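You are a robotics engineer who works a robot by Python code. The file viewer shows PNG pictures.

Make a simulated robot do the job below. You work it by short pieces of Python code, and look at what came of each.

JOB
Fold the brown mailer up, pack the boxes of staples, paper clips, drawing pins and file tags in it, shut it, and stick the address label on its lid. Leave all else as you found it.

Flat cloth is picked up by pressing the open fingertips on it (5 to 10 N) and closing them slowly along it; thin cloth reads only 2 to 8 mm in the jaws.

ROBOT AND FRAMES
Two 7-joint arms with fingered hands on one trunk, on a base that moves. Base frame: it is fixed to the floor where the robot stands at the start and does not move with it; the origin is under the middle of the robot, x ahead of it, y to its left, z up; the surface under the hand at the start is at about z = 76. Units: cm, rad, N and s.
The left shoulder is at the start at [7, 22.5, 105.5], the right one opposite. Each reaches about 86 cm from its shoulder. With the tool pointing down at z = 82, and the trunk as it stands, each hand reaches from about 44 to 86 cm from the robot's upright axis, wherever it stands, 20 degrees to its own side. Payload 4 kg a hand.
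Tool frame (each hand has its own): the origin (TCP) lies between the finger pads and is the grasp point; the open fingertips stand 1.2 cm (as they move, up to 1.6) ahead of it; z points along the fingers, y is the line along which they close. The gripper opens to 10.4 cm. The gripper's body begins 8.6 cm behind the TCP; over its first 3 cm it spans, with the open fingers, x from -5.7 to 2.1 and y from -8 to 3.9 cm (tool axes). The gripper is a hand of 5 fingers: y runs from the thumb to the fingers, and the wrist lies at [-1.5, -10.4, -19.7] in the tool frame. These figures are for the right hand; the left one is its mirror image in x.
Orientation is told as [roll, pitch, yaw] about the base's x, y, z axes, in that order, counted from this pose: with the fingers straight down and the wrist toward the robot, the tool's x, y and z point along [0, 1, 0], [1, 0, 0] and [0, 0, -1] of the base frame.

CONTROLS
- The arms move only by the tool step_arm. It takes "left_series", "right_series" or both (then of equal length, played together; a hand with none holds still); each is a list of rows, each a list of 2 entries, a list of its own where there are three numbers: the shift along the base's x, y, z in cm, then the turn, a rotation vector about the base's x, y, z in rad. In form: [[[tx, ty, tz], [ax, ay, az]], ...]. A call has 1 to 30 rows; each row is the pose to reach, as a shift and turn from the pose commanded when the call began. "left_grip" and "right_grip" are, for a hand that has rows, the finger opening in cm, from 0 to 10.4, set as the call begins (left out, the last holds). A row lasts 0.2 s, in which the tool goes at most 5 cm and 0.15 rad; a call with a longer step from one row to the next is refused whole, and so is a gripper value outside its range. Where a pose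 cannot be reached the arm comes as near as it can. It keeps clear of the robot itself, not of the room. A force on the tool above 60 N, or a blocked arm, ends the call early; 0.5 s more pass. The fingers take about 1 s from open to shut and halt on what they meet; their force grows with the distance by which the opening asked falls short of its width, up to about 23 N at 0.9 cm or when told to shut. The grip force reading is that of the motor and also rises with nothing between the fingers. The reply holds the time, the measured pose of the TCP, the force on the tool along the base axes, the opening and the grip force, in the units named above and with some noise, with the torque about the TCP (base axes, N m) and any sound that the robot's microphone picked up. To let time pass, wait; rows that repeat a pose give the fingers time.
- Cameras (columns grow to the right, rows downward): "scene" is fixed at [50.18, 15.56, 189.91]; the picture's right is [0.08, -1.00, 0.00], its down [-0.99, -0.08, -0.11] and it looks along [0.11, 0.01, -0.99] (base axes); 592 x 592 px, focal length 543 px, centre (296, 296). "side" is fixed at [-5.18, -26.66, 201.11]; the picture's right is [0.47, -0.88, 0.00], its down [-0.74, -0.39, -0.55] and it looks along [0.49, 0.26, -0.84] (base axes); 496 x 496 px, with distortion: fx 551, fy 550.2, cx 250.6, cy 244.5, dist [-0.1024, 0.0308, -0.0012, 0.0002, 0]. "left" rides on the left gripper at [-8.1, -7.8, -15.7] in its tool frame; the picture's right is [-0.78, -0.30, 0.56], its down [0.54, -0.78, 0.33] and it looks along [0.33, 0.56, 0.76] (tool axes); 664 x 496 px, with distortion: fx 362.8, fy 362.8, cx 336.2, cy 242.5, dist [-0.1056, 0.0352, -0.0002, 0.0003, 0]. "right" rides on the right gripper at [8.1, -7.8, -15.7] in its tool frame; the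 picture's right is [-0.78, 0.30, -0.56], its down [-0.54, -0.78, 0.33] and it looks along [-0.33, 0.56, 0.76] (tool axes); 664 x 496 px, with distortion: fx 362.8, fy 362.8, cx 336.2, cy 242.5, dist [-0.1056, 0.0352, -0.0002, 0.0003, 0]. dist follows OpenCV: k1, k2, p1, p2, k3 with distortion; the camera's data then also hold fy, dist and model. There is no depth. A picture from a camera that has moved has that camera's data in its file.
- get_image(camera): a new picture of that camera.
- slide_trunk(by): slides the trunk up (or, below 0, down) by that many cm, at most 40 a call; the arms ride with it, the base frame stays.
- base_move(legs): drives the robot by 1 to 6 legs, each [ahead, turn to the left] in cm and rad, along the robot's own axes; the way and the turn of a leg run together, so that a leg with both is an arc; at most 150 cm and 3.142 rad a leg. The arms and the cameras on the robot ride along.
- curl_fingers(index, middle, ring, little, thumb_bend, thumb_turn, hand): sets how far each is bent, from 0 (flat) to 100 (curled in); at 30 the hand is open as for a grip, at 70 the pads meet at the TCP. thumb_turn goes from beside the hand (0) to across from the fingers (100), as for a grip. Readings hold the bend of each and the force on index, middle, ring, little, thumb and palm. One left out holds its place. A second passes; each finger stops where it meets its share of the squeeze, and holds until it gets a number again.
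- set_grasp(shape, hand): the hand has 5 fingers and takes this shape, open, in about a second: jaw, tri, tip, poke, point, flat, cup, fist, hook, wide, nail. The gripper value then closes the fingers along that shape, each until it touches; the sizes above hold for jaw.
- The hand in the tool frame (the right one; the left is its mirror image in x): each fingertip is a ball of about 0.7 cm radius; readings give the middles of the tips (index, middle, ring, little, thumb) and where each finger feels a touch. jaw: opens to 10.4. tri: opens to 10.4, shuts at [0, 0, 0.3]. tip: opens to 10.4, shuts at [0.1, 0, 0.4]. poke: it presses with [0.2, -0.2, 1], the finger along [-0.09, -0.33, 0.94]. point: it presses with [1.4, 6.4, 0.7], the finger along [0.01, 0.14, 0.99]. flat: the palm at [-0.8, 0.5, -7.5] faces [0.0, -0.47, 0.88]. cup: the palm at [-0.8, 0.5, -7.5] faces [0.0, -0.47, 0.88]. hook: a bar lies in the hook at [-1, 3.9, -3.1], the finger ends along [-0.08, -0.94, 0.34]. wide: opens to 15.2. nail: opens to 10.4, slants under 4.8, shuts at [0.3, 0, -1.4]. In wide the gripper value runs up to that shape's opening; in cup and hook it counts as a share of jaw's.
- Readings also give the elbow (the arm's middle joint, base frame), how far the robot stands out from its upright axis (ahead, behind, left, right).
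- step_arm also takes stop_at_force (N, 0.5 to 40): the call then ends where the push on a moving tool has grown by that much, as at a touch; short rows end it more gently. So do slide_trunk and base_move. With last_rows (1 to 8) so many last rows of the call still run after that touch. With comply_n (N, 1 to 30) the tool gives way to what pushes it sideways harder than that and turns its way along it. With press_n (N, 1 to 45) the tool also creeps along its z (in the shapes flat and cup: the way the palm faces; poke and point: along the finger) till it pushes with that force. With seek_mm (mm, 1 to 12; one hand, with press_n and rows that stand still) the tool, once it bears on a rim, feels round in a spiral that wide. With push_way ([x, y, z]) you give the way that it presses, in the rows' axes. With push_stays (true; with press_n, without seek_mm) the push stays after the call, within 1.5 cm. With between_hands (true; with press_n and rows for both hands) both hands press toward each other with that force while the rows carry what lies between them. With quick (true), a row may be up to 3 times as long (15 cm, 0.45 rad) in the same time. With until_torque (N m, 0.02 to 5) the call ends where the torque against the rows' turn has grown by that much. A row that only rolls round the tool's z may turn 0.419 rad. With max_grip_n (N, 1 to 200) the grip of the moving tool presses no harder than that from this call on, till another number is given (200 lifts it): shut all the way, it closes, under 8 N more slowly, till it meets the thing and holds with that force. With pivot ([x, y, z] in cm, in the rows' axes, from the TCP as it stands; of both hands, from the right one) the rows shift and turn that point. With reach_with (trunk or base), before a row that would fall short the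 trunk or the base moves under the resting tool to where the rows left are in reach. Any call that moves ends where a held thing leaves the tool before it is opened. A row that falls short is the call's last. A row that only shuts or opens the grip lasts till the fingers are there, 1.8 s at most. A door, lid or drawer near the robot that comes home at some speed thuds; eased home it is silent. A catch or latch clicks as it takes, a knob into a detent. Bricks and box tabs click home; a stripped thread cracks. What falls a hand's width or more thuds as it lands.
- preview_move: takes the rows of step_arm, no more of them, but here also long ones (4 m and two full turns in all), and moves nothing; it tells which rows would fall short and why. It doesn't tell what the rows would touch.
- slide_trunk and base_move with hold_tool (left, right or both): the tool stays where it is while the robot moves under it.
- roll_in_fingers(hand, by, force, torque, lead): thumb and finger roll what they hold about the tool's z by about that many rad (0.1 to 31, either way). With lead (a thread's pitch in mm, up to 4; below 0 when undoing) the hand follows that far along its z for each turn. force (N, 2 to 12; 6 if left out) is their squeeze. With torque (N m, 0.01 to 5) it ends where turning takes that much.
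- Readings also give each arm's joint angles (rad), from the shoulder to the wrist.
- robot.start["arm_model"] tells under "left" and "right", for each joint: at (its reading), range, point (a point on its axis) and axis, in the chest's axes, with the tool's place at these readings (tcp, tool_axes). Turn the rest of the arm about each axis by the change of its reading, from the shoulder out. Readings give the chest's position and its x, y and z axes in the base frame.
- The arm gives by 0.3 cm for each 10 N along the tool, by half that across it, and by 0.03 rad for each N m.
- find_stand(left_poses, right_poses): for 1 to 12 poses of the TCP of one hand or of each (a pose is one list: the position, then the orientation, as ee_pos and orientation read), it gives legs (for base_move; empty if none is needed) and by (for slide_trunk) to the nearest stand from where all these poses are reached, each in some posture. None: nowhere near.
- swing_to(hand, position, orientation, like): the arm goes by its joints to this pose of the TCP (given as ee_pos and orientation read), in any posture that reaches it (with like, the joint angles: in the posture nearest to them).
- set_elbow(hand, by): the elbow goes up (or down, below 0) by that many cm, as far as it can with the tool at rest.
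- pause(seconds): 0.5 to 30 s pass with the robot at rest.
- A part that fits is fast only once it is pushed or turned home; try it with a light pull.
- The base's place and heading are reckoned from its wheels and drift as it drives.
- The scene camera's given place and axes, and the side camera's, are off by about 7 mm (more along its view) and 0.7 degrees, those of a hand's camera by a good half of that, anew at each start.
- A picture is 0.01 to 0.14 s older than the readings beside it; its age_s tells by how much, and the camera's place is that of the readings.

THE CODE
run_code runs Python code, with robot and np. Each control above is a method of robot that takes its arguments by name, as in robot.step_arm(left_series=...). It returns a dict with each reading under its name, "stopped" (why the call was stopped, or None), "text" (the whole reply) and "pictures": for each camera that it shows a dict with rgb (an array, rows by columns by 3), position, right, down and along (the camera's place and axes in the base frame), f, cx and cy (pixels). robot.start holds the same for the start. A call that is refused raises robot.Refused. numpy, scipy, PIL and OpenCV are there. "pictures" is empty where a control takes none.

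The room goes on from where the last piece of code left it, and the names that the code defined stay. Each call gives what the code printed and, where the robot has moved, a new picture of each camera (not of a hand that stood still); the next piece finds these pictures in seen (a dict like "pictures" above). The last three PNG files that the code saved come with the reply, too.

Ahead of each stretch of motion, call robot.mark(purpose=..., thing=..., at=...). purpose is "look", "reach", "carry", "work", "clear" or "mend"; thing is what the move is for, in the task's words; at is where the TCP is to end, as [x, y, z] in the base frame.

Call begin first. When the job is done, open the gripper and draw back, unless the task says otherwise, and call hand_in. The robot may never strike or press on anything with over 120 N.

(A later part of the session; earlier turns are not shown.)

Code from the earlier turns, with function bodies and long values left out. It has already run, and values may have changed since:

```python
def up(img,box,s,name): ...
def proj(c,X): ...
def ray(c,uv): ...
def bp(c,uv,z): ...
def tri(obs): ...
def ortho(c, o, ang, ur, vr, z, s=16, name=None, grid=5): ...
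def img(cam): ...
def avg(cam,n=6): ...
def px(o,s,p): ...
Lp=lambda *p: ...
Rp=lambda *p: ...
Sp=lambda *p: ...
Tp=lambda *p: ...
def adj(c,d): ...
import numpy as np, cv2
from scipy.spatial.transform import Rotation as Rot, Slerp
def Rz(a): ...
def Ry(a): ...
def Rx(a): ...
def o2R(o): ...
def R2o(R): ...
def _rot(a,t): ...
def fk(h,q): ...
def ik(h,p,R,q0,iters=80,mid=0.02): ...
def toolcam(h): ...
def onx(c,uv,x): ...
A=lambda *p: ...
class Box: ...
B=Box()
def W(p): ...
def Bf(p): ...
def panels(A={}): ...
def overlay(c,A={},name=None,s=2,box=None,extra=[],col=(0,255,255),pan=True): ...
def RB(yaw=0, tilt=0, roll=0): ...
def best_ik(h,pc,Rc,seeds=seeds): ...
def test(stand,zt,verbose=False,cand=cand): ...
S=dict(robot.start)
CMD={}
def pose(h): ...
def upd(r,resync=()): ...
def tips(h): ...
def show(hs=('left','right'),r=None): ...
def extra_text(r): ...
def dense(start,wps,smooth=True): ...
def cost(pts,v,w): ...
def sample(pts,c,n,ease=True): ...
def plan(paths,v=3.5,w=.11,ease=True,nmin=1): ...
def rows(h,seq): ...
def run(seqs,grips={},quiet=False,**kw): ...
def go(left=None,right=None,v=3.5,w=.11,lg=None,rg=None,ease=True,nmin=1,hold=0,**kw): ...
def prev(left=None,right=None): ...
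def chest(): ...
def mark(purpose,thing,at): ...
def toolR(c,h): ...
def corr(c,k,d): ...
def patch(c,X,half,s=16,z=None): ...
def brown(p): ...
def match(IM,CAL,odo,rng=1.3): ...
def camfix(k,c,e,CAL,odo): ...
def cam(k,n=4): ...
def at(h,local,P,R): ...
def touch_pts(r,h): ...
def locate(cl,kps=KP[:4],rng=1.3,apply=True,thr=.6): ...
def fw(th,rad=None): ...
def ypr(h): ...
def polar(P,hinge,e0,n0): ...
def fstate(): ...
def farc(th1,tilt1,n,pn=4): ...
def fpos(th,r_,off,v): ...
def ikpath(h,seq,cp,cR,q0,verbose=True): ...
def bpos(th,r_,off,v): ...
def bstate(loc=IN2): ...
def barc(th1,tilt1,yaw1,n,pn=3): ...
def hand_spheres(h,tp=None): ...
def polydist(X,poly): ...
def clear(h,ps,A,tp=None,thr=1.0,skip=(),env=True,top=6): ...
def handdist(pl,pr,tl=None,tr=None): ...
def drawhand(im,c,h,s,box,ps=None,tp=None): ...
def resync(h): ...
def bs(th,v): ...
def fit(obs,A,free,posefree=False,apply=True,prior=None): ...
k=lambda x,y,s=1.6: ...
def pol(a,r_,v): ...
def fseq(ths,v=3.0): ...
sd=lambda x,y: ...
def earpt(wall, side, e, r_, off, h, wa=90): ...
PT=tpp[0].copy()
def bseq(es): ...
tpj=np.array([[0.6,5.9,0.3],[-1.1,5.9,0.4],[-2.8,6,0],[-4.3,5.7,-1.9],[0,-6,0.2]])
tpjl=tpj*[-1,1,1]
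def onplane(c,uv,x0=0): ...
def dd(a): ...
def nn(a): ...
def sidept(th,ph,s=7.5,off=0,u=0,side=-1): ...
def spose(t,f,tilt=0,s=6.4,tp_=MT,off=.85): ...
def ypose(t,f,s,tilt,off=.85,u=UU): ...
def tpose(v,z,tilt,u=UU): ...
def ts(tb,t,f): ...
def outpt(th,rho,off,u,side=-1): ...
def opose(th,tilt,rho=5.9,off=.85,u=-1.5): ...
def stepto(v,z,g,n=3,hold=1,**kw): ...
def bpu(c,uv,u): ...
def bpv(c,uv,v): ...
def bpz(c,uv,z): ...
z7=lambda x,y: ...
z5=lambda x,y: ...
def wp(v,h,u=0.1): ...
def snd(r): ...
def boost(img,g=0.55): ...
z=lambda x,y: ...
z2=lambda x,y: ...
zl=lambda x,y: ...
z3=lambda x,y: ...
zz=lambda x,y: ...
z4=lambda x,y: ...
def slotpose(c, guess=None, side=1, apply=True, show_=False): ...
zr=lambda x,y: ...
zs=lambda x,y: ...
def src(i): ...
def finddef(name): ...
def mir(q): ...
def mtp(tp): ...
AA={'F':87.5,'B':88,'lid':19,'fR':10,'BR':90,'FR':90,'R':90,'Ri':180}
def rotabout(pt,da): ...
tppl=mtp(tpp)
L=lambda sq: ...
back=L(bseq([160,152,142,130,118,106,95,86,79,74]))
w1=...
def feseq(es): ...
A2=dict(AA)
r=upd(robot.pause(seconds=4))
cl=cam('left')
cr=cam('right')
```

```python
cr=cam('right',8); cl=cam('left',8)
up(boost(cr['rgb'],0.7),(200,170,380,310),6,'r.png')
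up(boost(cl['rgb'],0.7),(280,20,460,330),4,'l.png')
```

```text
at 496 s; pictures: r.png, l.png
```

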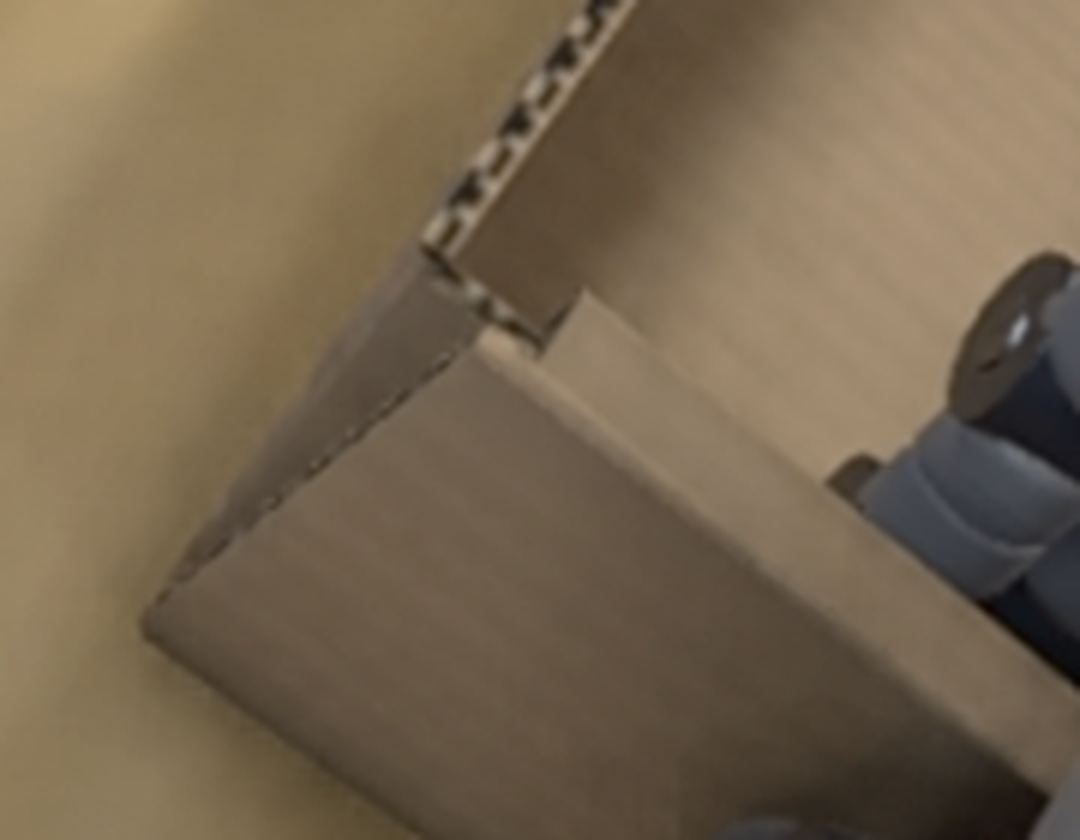

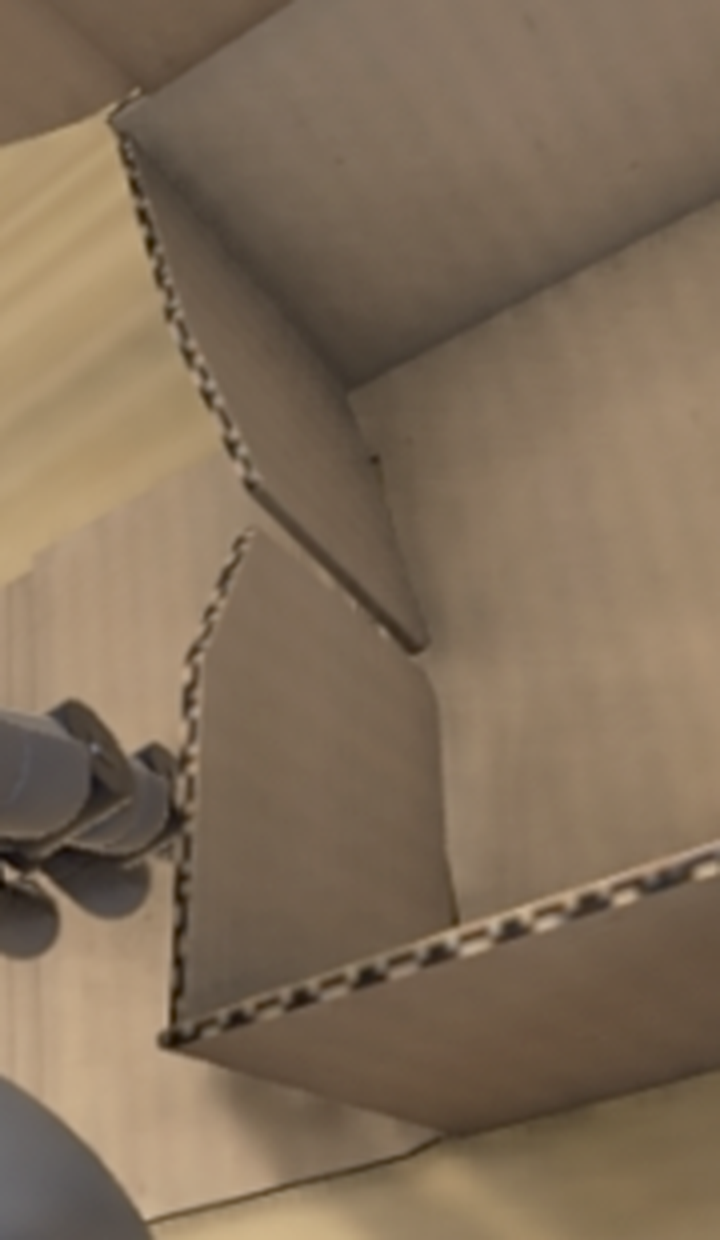

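```python
zr=lambda x,y:(200+x/6-.42,170+y/6-.42)
print('F top outer',np.round(bpz(cr,zr(422,243),7.56),2),'inner',np.round(bpz(cr,zr(455,258),7.56),2),'bottom corner',np.round(bpz(cr,zr(143,630),-.14),2),'outer top',np.round(bpz(cr,zr(480,335),7.56),2))
zl=lambda x,y:(280+x/4-.38,20+y/4-.38)
print('F top left',np.round(bpv(cl,zl(165,1040),11.35),2),'F bottom left',np.round(bpz(cl,zl(447,1135),-.2),2),'B top left',np.round(bpv(cl,zl(135,95),11.35),2),np.round(bpz(cl,zl(135,95),7.56),2),'B bottom',np.round(bpz(cl,zl(350,390),0),2))
for nm,p,z_ in [('FL chamfer top',(192,670),7.4),('FL end top',(250,530),6.2),('FL end bottom',(425,675),1.0),('BL end top',(250,482),5.9),('BL end bottom',(420,650),.4),('BL chamfer',(185,350),7.2)]:
    print(nm,np.round(bpz(cl,zl(*p),z_),2))
print(Bf(cl['position']))
```

```text
F top outer [ -8.51 -11.38   7.56] inner [ -8.26 -11.3    7.56] bottom corner [ -7.72 -11.72  -0.14] outer top [ -7.8  -11.68   7.56]
F top left [-8.56 11.35  7.34] F bottom left [-7.89 11.51 -0.2 ] B top left [ 8.94 11.35  6.84] [ 7.61 10.86  7.56] B bottom [ 7.4  11.19  0.  ]
FL chamfer top [-3.97 10.63  7.4 ]
FL end top [-1.09 10.31  6.2 ]
FL end bottom [-0.63 10.22  1.  ]
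BL end top [ 0.06 10.4   5.9 ]
BL end bottom [ 0.36 10.47  0.4 ]
BL chamfer [ 1.67 10.5   7.2 ]
[-14.42415145   2.84909146  19.47186444]
at 496 s; pictures: none, as the robot has not moved
```

```python
AA.update(F=85,B=89,FL=97,BL=97.5)
def tiltpose(q,g):   # rigid turn of a pose with the box, about its right bottom edge (g>0: left end up)
    ax=Rz(B.a)@[1,0,0]; Rr=Rot.from_rotvec(np.radians(g)*ax).as_matrix(); P=W([0,-11.84,-.28])
    return (P+Rr@(q[0]-P),Rr@q[1])
OP=6.2
TT=np.array([0.0,-3.8,0.38]); tp6=np.array([[0.6,3.8,0.4],[-1.1,3.85,0.42],[-2.75,3.9,0],[-4.2,3.9,-1.3],[0,-3.8,0.38]]); tp6l=mtp(tp6)
UU=U2=-1.8
stg=mir(tpose(-29.3,1.9,38,UU)); und=mir(tpose(-25.0,1.5,38,UU))
wl=[(W([-8.5,16.5,5]),RB(0,3,0)),(W([-6.5,22,7.5]),RB(-40,15,0)),(W([-3,26.5,6]),RB(-80,32,0)),stg]
clear('left',dense(CMD['left'],wl)[12:],AA,tp=tpjl,thr=1.5); clear('left',dense(CMD['left'],wl)[12:],AA,tp=tp6l,thr=1.5)
for g in (0,3,6,7,8):
    print(g,end=' '); clear('left',[tiltpose(stg,-g)],AA,tp=tp6l,thr=1.5,env=False,skip=('table',))
for g in (6,7,8):
    print(g,end=' '); clear('left',[tiltpose(q,-g) for q in dense(stg,[und])],AA,tp=tp6l,thr=1.5,env=False,skip=('table',))
clear('left',[und],{},tp=tp6l,thr=1.5,skip=tuple(panels({}).keys()))
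for f in (20,30,35,40,45):
    A3=dict(AA); A3['Li']=f; print(f,end=' '); clear('left',[und],A3,tp=tp6l,thr=1.0)
path1=[(0,66,3.0,38),(0,72,3.0,38),(1,78,3.0,38),(3,83,2.95,38),(6,86,2.9,38),(9,88,2.9,38),(12.5,89,2.87,37.5),(16,90,2.85,37),(20,90.5,2.83,36),(24,91,2.8,35),(28.5,91.5,2.78,34),(33,92,2.75,33),(36,92,2.72,32)]
path2=[(44,90,2.55,31.5),(48,90,2.5,30),(53,90.5,2.48,28),(58,91,2.45,26),(63,91,2.4,24),(68,91.5,2.35,22),(73,92,2.3,20),(77,92,2.25,18.5),(81,92,2.22,17),(84,92,2.2,16),(88.5,93.5,2.2,14.5),(90,94,2.2,14)]
for q in (path1+path2)[::3]:
    A3=dict(AA); A3['L'],A3['Li']=q[:2]; print(q,end=' '); clear('left',[mir(ypose(*q,u=UU))],A3,tp=tp6l,thr=1.2)
st2=[mir(tpose(-17.7,5.7,72,UU))]+[mir(opose(t,ti,5.6,u=UU)) for t,ti in [(58,70),(75,64),(89,58),(89.5,30),(89.5,0)]]
r=prev(wl+[und]+[mir(ypose(*q,u=UU)) for q in (path1+path2)[::4]]+st2,None)
```

```text
left [(0.2, 'thumbtip', 'table', '@480')]
left [(1.4, 'thumbtip', 'table', '@480')]
0 left []
3 left [(0.9, 'thumbtip', 'Li', '@0')]
6 left []
7 left [(1.4, 'indextip', 'Li', '@0'), (1.4, 'middletip', 'Li', '@0')]
8 left [(0.8, 'indextip', 'Li', '@0'), (0.8, 'middletip', 'Li', '@0'), (1.1, 'ringtip', 'Li', '@0')]
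6 left [(-0.5, 'thumb', 'Li', '@44'), (0.1, 'thumbtip', 'Li', '@44'), (0.6, 'thenar', 'Li', '@44')]
7 left [(-0.2, 'thumb', 'Li', '@44'), (0.3, 'thenar', 'Li', '@44'), (0.8, 'thumbtip', 'Li', '@44'), (1.4, 'indextip', 'Li', '@0'), (1.4, 'middletip', 'Li', '@0')]
8 left [(0.3, 'thenar', 'Li', '@44'), (0.4, 'thumb', 'Li', '@44'), (0.8, 'indextip', 'Li', '@2'), (0.8, 'middletip', 'Li', '@0'), (1.0, 'indextip', 'L', '@44'), (1.0, 'middletip', 'L', '@41'), (1.1, 'ringtip', 'Li', '@0'), (1.4, 'ringtip', 'L', '@44'), (1.4, 'thumbtip', 'Li', '@42')]
left [(1.0, 'thumbtip', 'table', '@0')]
20 left [(-0.8, 'thumbtip', 'Li', '@0'), (-0.7, 'thumb', 'Li', '@0'), (1.0, 'thumbtip', 'table', '@0')]
30 left [(-0.2, 'thumb', 'Li', '@0'), (-0.0, 'thumbtip', 'Li', '@0'), (1.0, 'thumbtip', 'table', '@0')]
35 left [(0.4, 'thumb', 'Li', '@0'), (0.6, 'thumbtip', 'Li', '@0'), (1.0, 'thumbtip', 'table', '@0')]
40 left [(1.0, 'thumbtip', 'table', '@0')]
45 left [(1.0, 'thumbtip', 'table', '@0')]
(0, 66, 3.0, 38) left [(-0.0, 'thumbtip', 'Li', '@0'), (0.9, 'thumb', 'Li', '@0')]
(3, 83, 2.95, 38) left [(-0.0, 'thumbtip', 'Li', '@0')]
(12.5, 89, 2.87, 37.5) left [(-0.1, 'thumbtip', 'Li', '@0')]
(24, 91, 2.8, 35) left [(-0.1, 'thumbtip', 'Li', '@0'), (0.5, 'little', 'fL', '@0'), (0.8, 'palm', 'fL', '@0')]
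(36, 92, 2.72, 32) left [(-0.1, 'little', 'fL', '@0'), (-0.1, 'thumbtip', 'Li', '@0'), (0.0, 'palm', 'fL', '@0')]
(53, 90.5, 2.48, 28) left [(-0.4, 'little', 'fL', '@0'), (-0.3, 'palm', 'fL', '@0'), (-0.1, 'thumbtip', 'Li', '@0'), (0.8, 'little', 'lid', '@0')]
(68, 91.5, 2.35, 22) left [(-0.4, 'little', 'lid', '@0'), (-0.4, 'palm', 'fL', '@0'), (-0.4, 'palm', 'lid', '@0'), (-0.1, 'thumbtip', 'Li', '@0'), (0.0, 'little', 'fL', '@0'), (0.0, 'palm', 'tk', '@0'), (0.5, 'little', 'tk', '@0')]
(81, 92, 2.22, 17) left [(-0.3, 'little', 'lid', '@0'), (-0.3, 'palm', 'lid', '@0'), (-0.2, 'palm', 'fL', '@0'), (-0.1, 'thumbtip', 'Li', '@0'), (-0.0, 'palm', 'tk', '@0'), (0.9, 'little', 'tk', '@0'), (1.2, 'thumbtip', 'FL', '@0')]
(90, 94, 2.2, 14) left [(-0.1, 'little', 'lid', '@0'), (-0.1, 'palm', 'fL', '@0'), (-0.1, 'palm', 'lid', '@0'), (-0.1, 'thumbtip', 'Li', '@0'), (0.1, 'palm', 'tk', '@0'), (1.2, 'wrist', 'fL', '@0')]
preview: every row is in reach
left fingertips at the last pose, as now bent (base frame): [[45.6, -25.6, 81.8], [47.1, -26.3, 81.7], [48.6, -27.0, 82.1], [50.1, -27.5, 84.0], [51.1, -15.1, 82.0]]
at 498 s; pictures: scene, side
```

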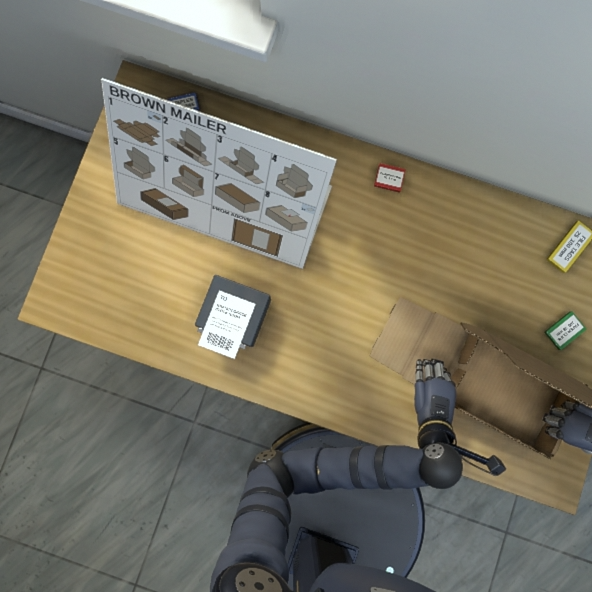

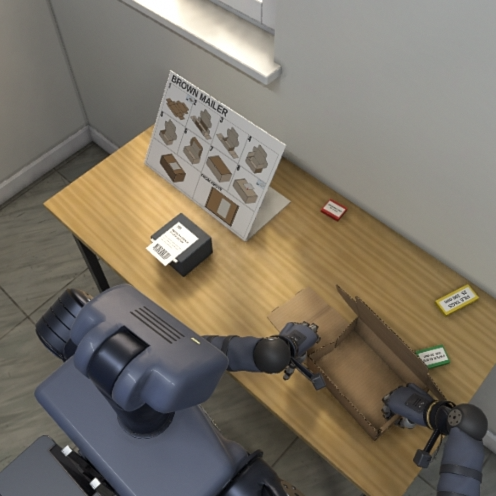

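```python
UU=-3.6
stg=mir(tpose(-29.4,2.0,38,UU)); und=mir(tpose(-25.0,1.5,38,UU))
wl=[(W([-8.5,16.5,5]),RB(0,3,0)),(W([-7,22,7.5]),RB(-40,15,0)),(W([-4.3,26.5,6]),RB(-80,32,0)),stg]
mark('reach','left side panel of the mailer',und[0])
go(left=wl,lg=OP,w=0.13); show(); print(S['left_fingertips'])
mark('work','the mailer, tipped to lift its left side panel',tiltpose(pose('right'),8)[0])
c0=pose('right')
r=run({'right':[tiltpose(c0,g) for g in (0.4,1.3,2.6,4,5.4,6.7,7.6,8,8)]},press_n=12,push_way=[0,0,-1],push_stays=True); show()
cl=cam('left'); cr=cam('right'); cd=cam('side')
overlay(cl,AA,'a.png',1.6); overlay(cr,AA,'b.png',1.6); overlay(cd,AA,'c.png',4,(230,250,480,460))
```

```text
> ['right_still pressing with: 12', 'right_touch: [[0.58, 0.54, 0.48], [-1.0, 0.33, 0.29], [-2.66, 0.11, 0.11], [-4.23, 0.0, -1.27], [-0.05, -0.55, 0.24]]', "left joints allow a turn about the tool's z of: [1.571, -1.047]"]
left box [-3.56 26.76  4.56] rpy [  0.2 -38.3 -90.1] err [ 0.04  0.12 -0.08] F(box) [-0.3 -0.3  0.1] w 6.3 ff [0.0, 0.0, 0.1, 0.1, 0.0, 0.0] q [ 0.65  0.6  -0.77  1.19  2.18 -1.37 -1.66]
right box [ -2.54 -11.31   4.73] rpy [-0.3  0.  96.4] err [ 0.03  0.05 -0.16] F(box) [-1.5  0.1 11.2] w 0.24 ff [9.1, 2.7, 1.3, 2.8, 16.1, 0.0] q [ 0.42  0.96 -0.53  1.76  1.59 -1.33 -1.11]
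t 502.0 stopped: None
[[-0.53, 3.84, 0.4], [1.09, 3.76, 0.36], [2.7, 3.85, 0.05], [4.18, 3.98, -1.23], [0.03, -3.95, 0.29]]
  > ['right_still pressing with: 12', 'right_touch: [[0.57, 0.51, 0.49], [-0.97, 0.28, 0.33], [-2.7, 0.15, -0.01], [-4.27, -0.02, -1.29], [-0.09, -0.49, 0.27]]', "right joints allow a turn about the tool's z of: [2.618, -2.269]"]
left box [-3.57 26.8   4.51] rpy [ -0.1 -37.9 -89.9] err [ 0.03  0.16 -0.13] F(box) [-0.2 -0.1 -0.4] w 6.3 ff [0.0, 0.0, 0.0, 0.0, 0.0, 0.1] q [ 0.65  0.6  -0.77  1.2   2.17 -1.37 -1.66]
right box [ -2.65 -11.95   4.69] rpy [-1.4 -7.8 96.5] err [0. 0. 0.] F(box) [-1.1  0.9 11.6] w 0.33 ff [10.7, 3.3, 1.6, 2.7, 15.8, 0.0] q [ 0.33  0.97 -0.44  1.71  1.74 -1.29 -1.26]
t 503.9 stopped: None
at 504 s; pictures: scene, right, left, side, a.png, b.png, c.png
```

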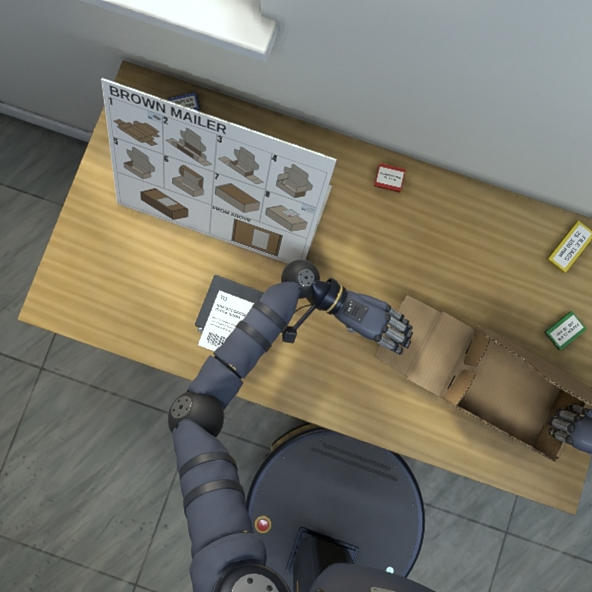

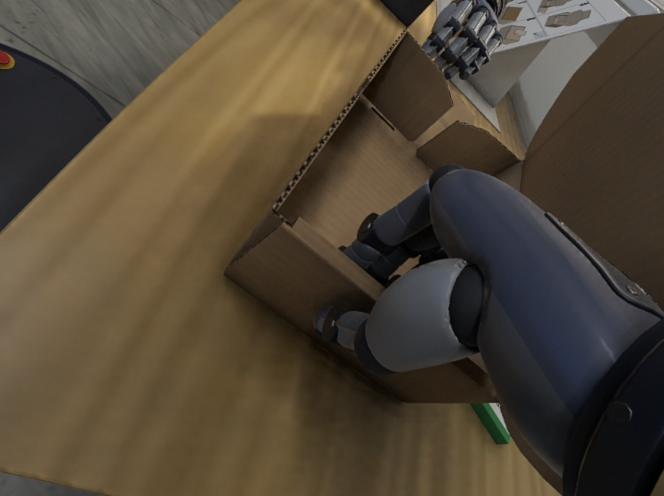

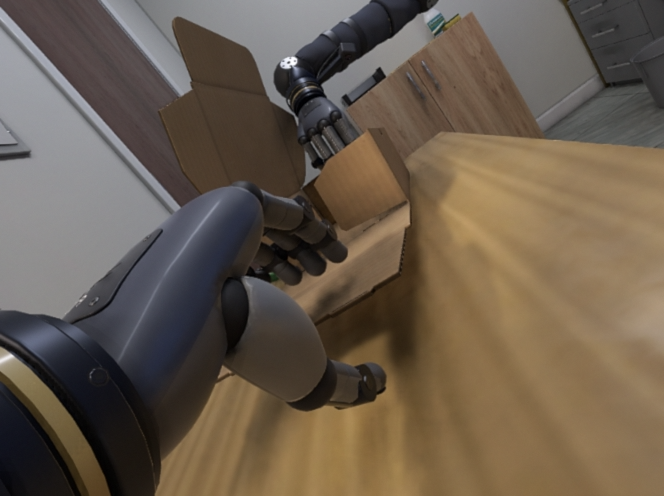

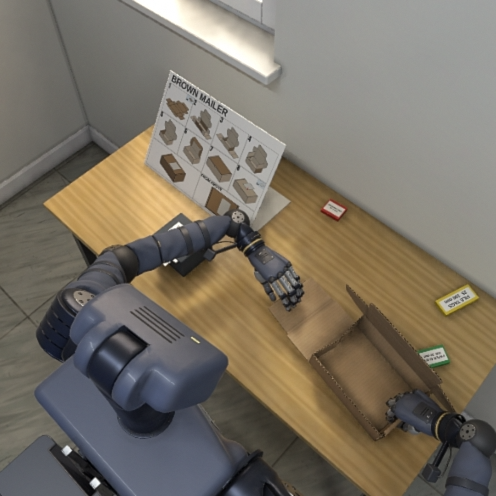

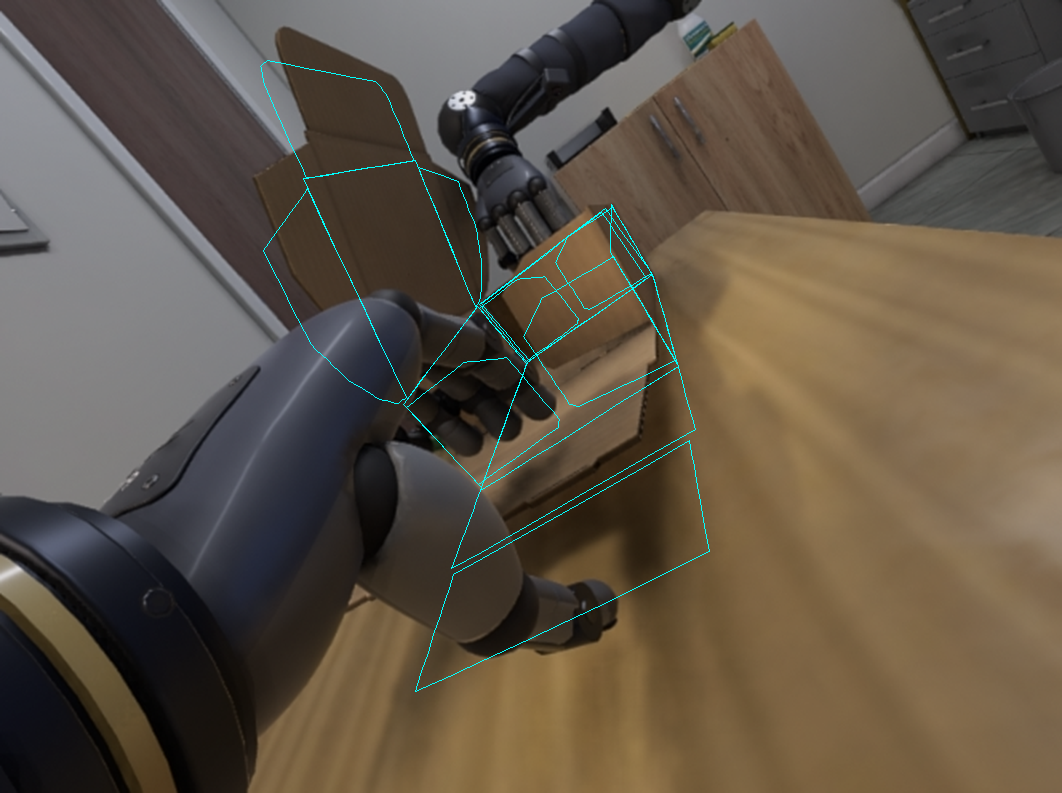

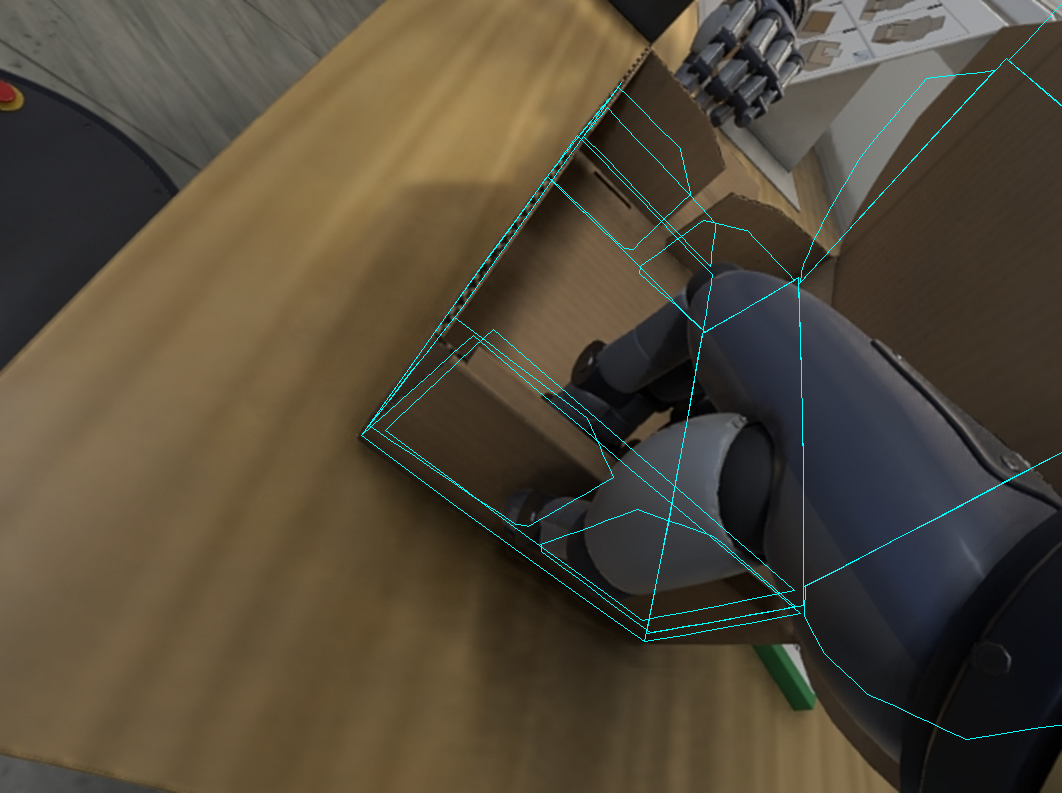

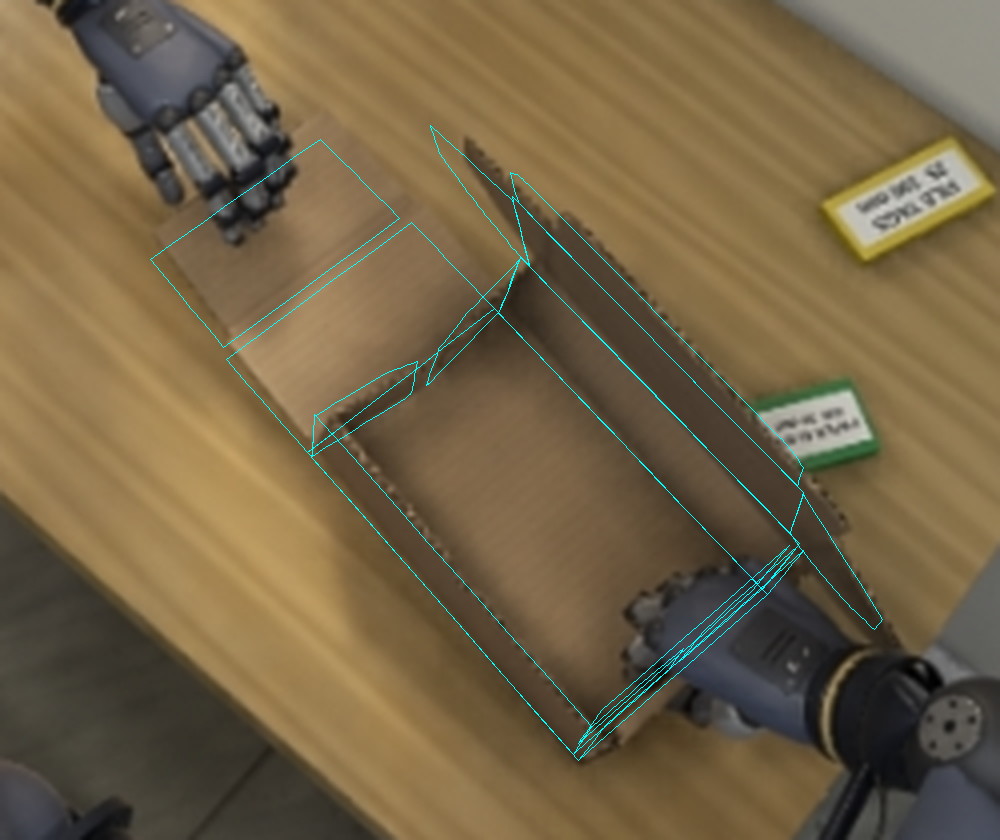

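```python
print(np.round(bpu(cl,k(640,440),-7.1),2), np.round(bpu(cl,k(657,362),-7.5),2),np.round(bpu(cl,k(655,330),-7.7),2))
tpc=np.array([[0.6,0.7,0.4],[-1.1,0.7,0.4],[-2.7,0.8,0],[-4.2,1,-1.2],[0,-0.8,0.3]])
U2=-3.0
Ls=[mir(ypose(*q,u=UU)) for q in [(63,91,2.4,24),(81,92,2.22,17),(90,94,2.2,14)]]+[mir(opose(89.5,t,5.6,u=U2)) for t in (58,30,10,0)]+[mir((W([U2,-9.7,4.1]),RB(90,0,0)))]
A3=dict(AA); A3.update(L=90,Li=94)
for yaw,tilt,u_,v_ in [(90,0,-3,-4.5),(90,10,-3,-3.5),(90,15,-3,-2),(90,20,-3,-1),(70,10,-2.5,-3.5),(50,5,-2,-4),(30,0,-1.5,-5),(96,14,-3,-3)]:
    Rr=RB(yaw,tilt,0); q=at('right',[0,-0.8,0.3] if tilt>3 else [0,0,.4],W([u_,v_,0.75]),Rr)
    print(yaw,tilt,u_,v_,np.round(Bf(q[0]),1),min(handdist(l,q,tp6l,tpc) for l in Ls),end=' '); clear('right',[q],A3,tp=tpc,thr=1.5,skip=('table','base'))
```

```text
[-7.1  25.85  4.08] [-7.5  15.58  2.38] [-7.7  10.45  2.25]
90 0 -3 -4.5 [-3.  -4.5  1.2] (1.2, 'indextip', 'index') right [(0.6, 'wrist', 'fR', '@0'), (1.5, 'thenar', 'Ri', '@0')]
90 10 -3 -3.5 [-3.  -2.8  1.2] (0.7, 'indextip', 'index') right [(0.3, 'wrist', 'fR', '@0')]
90 15 -3 -2 [-3.  -1.3  1.2] (-0.1, 'indextip', 'index') right [(0.4, 'wrist', 'fR', '@0')]
90 20 -3 -1 [-3.  -0.4  1.3] (-0.3, 'indextip', 'index') right [(0.8, 'wrist', 'fR', '@0'), (1.1, 'wrist', 'Ri', '@0'), (1.2, 'wrist', 'R', '@0')]
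70 10 -2.5 -3.5 [-2.2 -2.8  1.2] (0.5, 'middletip', 'index') right []
50 5 -2 -4 [-1.5 -3.4  1.1] (1.1, 'ringtip', 'index') right []
30 0 -1.5 -5 [-1.5 -5.   1.2] (2.7, 'ringtip', 'palm') right []
96 14 -3 -3 [-3.1 -2.3  1.2] (0.6, 'middletip', 'middle') right [(-1.1, 'wrist', 'fR', '@0')]
at 504 s; pictures: none, as the robot has not moved
```

```python
und=mir(tpose(-24.8,1.4,38,UU))
go(left=[mir(tpose(-27.5,1.45,38,UU)),und],v=1.6); show()
mark('work','the mailer, lowered again',c0[0])
c1=pose('right')
r=run({'right':[tiltpose(c0,g) for g in (7.4,6,4.4,2.8,1.4,0.5,0,0)]},press_n=10,push_way=[0,0,-1]); show()
cl=cam('left'); cr=cam('right'); A2=dict(AA); A2['Li']=25
overlay(cl,A2,'a.png',1.6); overlay(cr,A2,'b.png',1.6)
hq=at('right',[0,0,.4],W([-2,-5.2,0.75]),RB(50,3,0))
wr=[(W([-3,-11.3,7.5]),RB(94,0,0)),(W([-3.2,-10.8,10.2]),RB(88,0,0)),(W([-2.8,-6.5,10]),RB(66,2,0)),(hq[0]+[0,0,4.5],hq[1]),(hq[0]+[0,0,.6],hq[1])]
clear('right',dense(wr[0],wr[1:]),AA,tp=np.array([[0.6,1.9,.4],[-1.1,2,.4],[-2.7,2.1,0],[-4.2,2.3,-1.2],[0,-2.1,.3]]),thr=1.0)
print(min(handdist(l,hq,tp6l,tpc) for l in Ls))
```

```text
> ['left_touch: [-, -, -, -, [-0.01, -3.55, -4.0]]', 'right_still pressing with: 12', 'right_touch: [[0.65, 0.5, 0.52], [-0.99, 0.28, 0.25], [-2.73, 0.12, -0.04], [-4.23, -0.02, -1.39], [-0.05, -0.49, 0.3]]', "left joints allow a turn about the tool's z of: [1.745, -1.047]"]
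left box [-3.65 22.14  4.05] rpy [  0.  -37.9 -89.9] err [-0.05  0.1   0.01] F(box) [-0.4  0.5 -0.2] w 6.3 ff [0.0, 0.0, 0.0, 0.0, 0.4, 0.1] q [ 0.63  0.56 -0.81  1.26  2.14 -1.27 -1.61]
right box [ -2.63 -11.98   4.68] rpy [-1.4 -7.8 96.5] err [ 0.01 -0.03 -0.01] F(box) [-1.3  0.2 13.4] w 0.33 ff [10.7, 3.2, 1.6, 2.3, 16.0, 0.0] q [ 0.33  0.97 -0.44  1.71  1.74 -1.29 -1.26]
t 505.0 stopped: None
  > ['left_touch: [-, -, -, -, [-0.1, -3.67, -3.66]]', 'right_touch: [[0.57, 0.51, 0.47], [-1.01, 0.34, 0.32], [-2.52, 0.12, 0.08], [-4.29, -0.15, -1.28], [-0.14, -0.65, 0.31]]', "right joints allow a turn about the tool's z of: [2.443, -2.443]"]
left box [-3.75 22.15  3.97] rpy [  0.1 -38.  -90. ] err [-0.15  0.11 -0.07] F(box) [ 0.3  0.3 -0.7] w 6.27 ff [0.0, 0.1, 0.0, 0.0, 1.0, 0.0] q [ 0.63  0.55 -0.81  1.26  2.14 -1.27 -1.62]
right box [ -2.67 -11.27   4.68] rpy [-0.2 -0.1 96.3] err [0. 0. 0.] F(box) [-2.8 -1.4  9.4] w 0.3 ff [9.4, 2.4, 0.8, 1.4, 15.3, 0.1] q [ 0.42  0.96 -0.53  1.76  1.59 -1.34 -1.11]
t 507.1 stopped: None
right [(0.4, 'little', 'lid', '@125'), (0.4, 'thumbtip', 'base', '@235'), (0.5, 'palm', 'lid', '@125'), (0.6, 'indextip', 'base', '@235'), (0.6, 'middletip', 'base', '@235'), (0.7, 'indextip', 'Ri', '@0'), (0.7, 'palm', 'fR', '@0'), (0.7, 'thumbtip', 'R', '@10'), (0.8, 'thumbtip', 'table', '@235'), (0.9, 'thenar', 'Ri', '@219'), (1.0, 'middletip', 'Ri', '@3')]
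(2.4, 'ringtip', 'index')
at 507 s; pictures: scene, right, left, side, a.png, b.png
```

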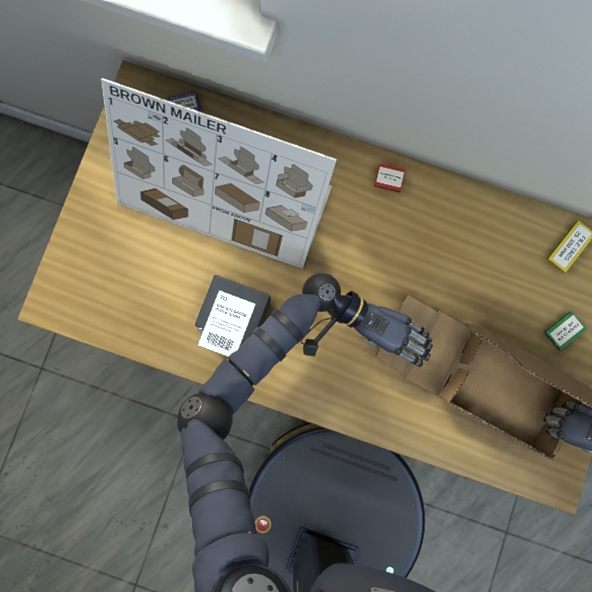

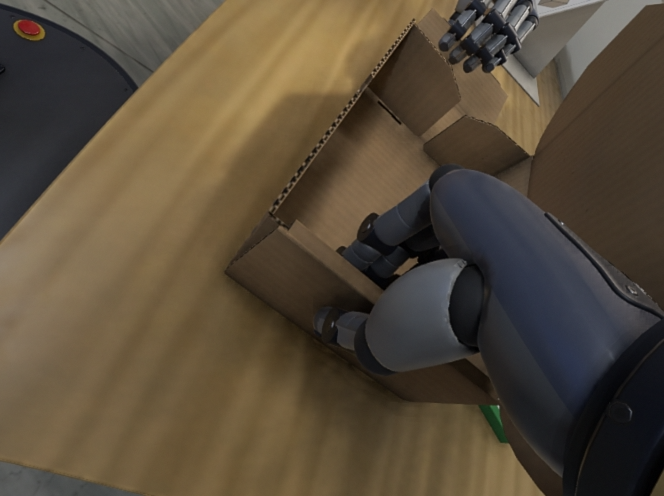

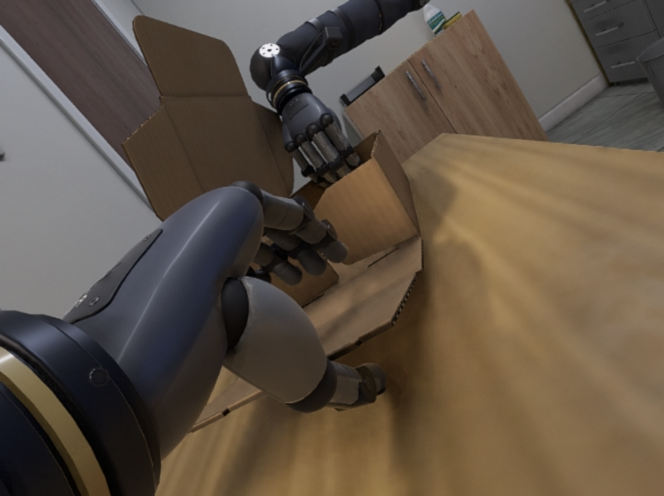

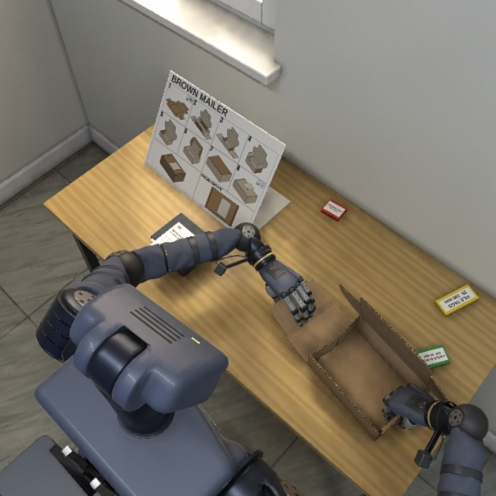

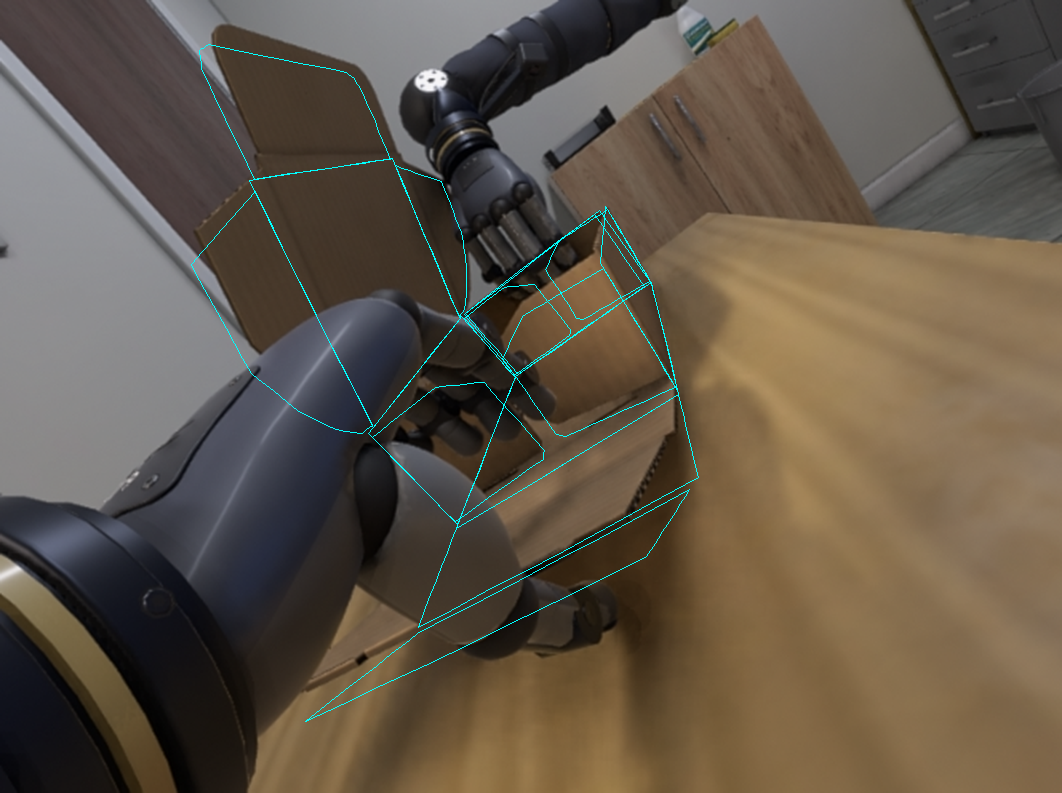

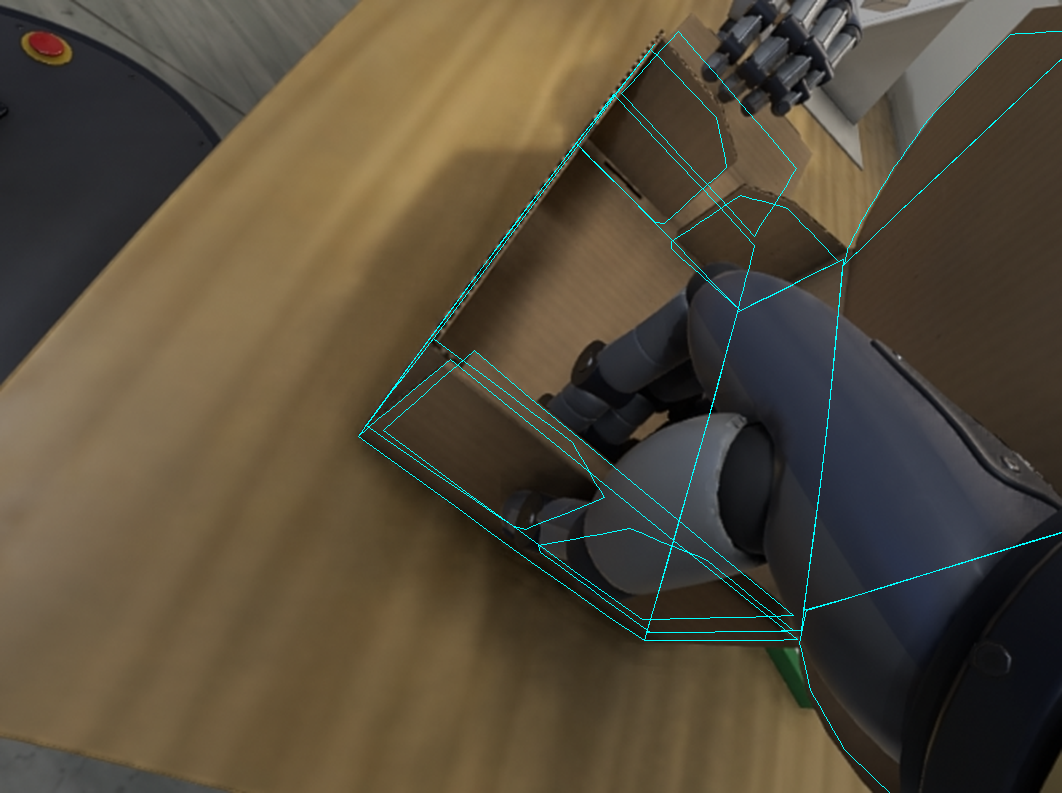

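```python
resync('right')
wr=[(W([-3.3,-11.5,7.5]),RB(93,0,0)),(W([-3.9,-11.0,10.3]),RB(85,0,0)),(W([-3.4,-6.3,10.2]),RB(62,2,0))]
mark('reach','base of the mailer, to hold it down',hq[0])
go(right=[CMD['right']],rg=3.2,hold=1,max_grip_n=200)
go(right=wr,v=2.8)
go(right=[(hq[0]+[0,0,5],hq[1]),(hq[0]+[0,0,1.2],hq[1])],rg=0.4,v=2.5)
mark('work','base of the mailer, to hold it down',hq[0])
r=go(right=[CMD['right']],hold=7,press_n=22,push_way=[0,0,-1],push_stays=True); show()
cl=cam('left'); cr=cam('right'); A2=dict(AA); A2['Li']=30
overlay(cl,A2,'a.png',1.6); overlay(cr,A2,'b.png',1.6)
```

```text
> ['left_mean force: [0.12, 0.65, -0.05]', 'left_touch: [-, -, -, -, [-0.18, -3.53, -3.57]]', 'right_mean force: [-0.09, -0.02, 0.44]', "right joints allow a turn about the tool's z of: [2.443, -2.443]"]
  > ["right joints allow a turn about the tool's z of: [1.571, -3.316]"]
  > ["right joints allow a turn about the tool's z of: [2.094, -3.316]"]
  > ['left_mean force: [0.33, 0.16, -0.55]', 'left_touch: [-, -, -, -, [-0.08, -3.56, -2.97]]', 'right_mean force: [-1.32, -0.6, 14.28]', 'right_still pressing with: 22', 'right_touch: [-, -, -, -, [0.25, -0.9, 1.09]]', "right joints allow a turn about the tool's z of: [2.094, -3.316]"]
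left box [-3.88 22.09  4.  ] rpy [  0.2 -38.  -90.1] err [-0.28  0.05 -0.04] F(box) [ 0.4  0.4 -0.5] w 6.07 ff [0.0, 0.0, 0.0, 0.1, 0.5, 0.0] q [ 0.63  0.55 -0.81  1.25  2.14 -1.27 -1.62]
right box [-1.63 -5.28  1.17] rpy [ 0.4 -3.4 50.1] err [0. 0. 0.] F(box) [-1.6 -2.2 23. ] w 0.58 ff [0.0, 0.0, 0.0, 0.0, 22.5, 0.0] q [ 0.21  0.88 -0.54  1.99  0.9  -0.93 -0.06]
t 514.9 stopped: None
at 515 s; pictures: scene, right, side, a.png, b.png
```

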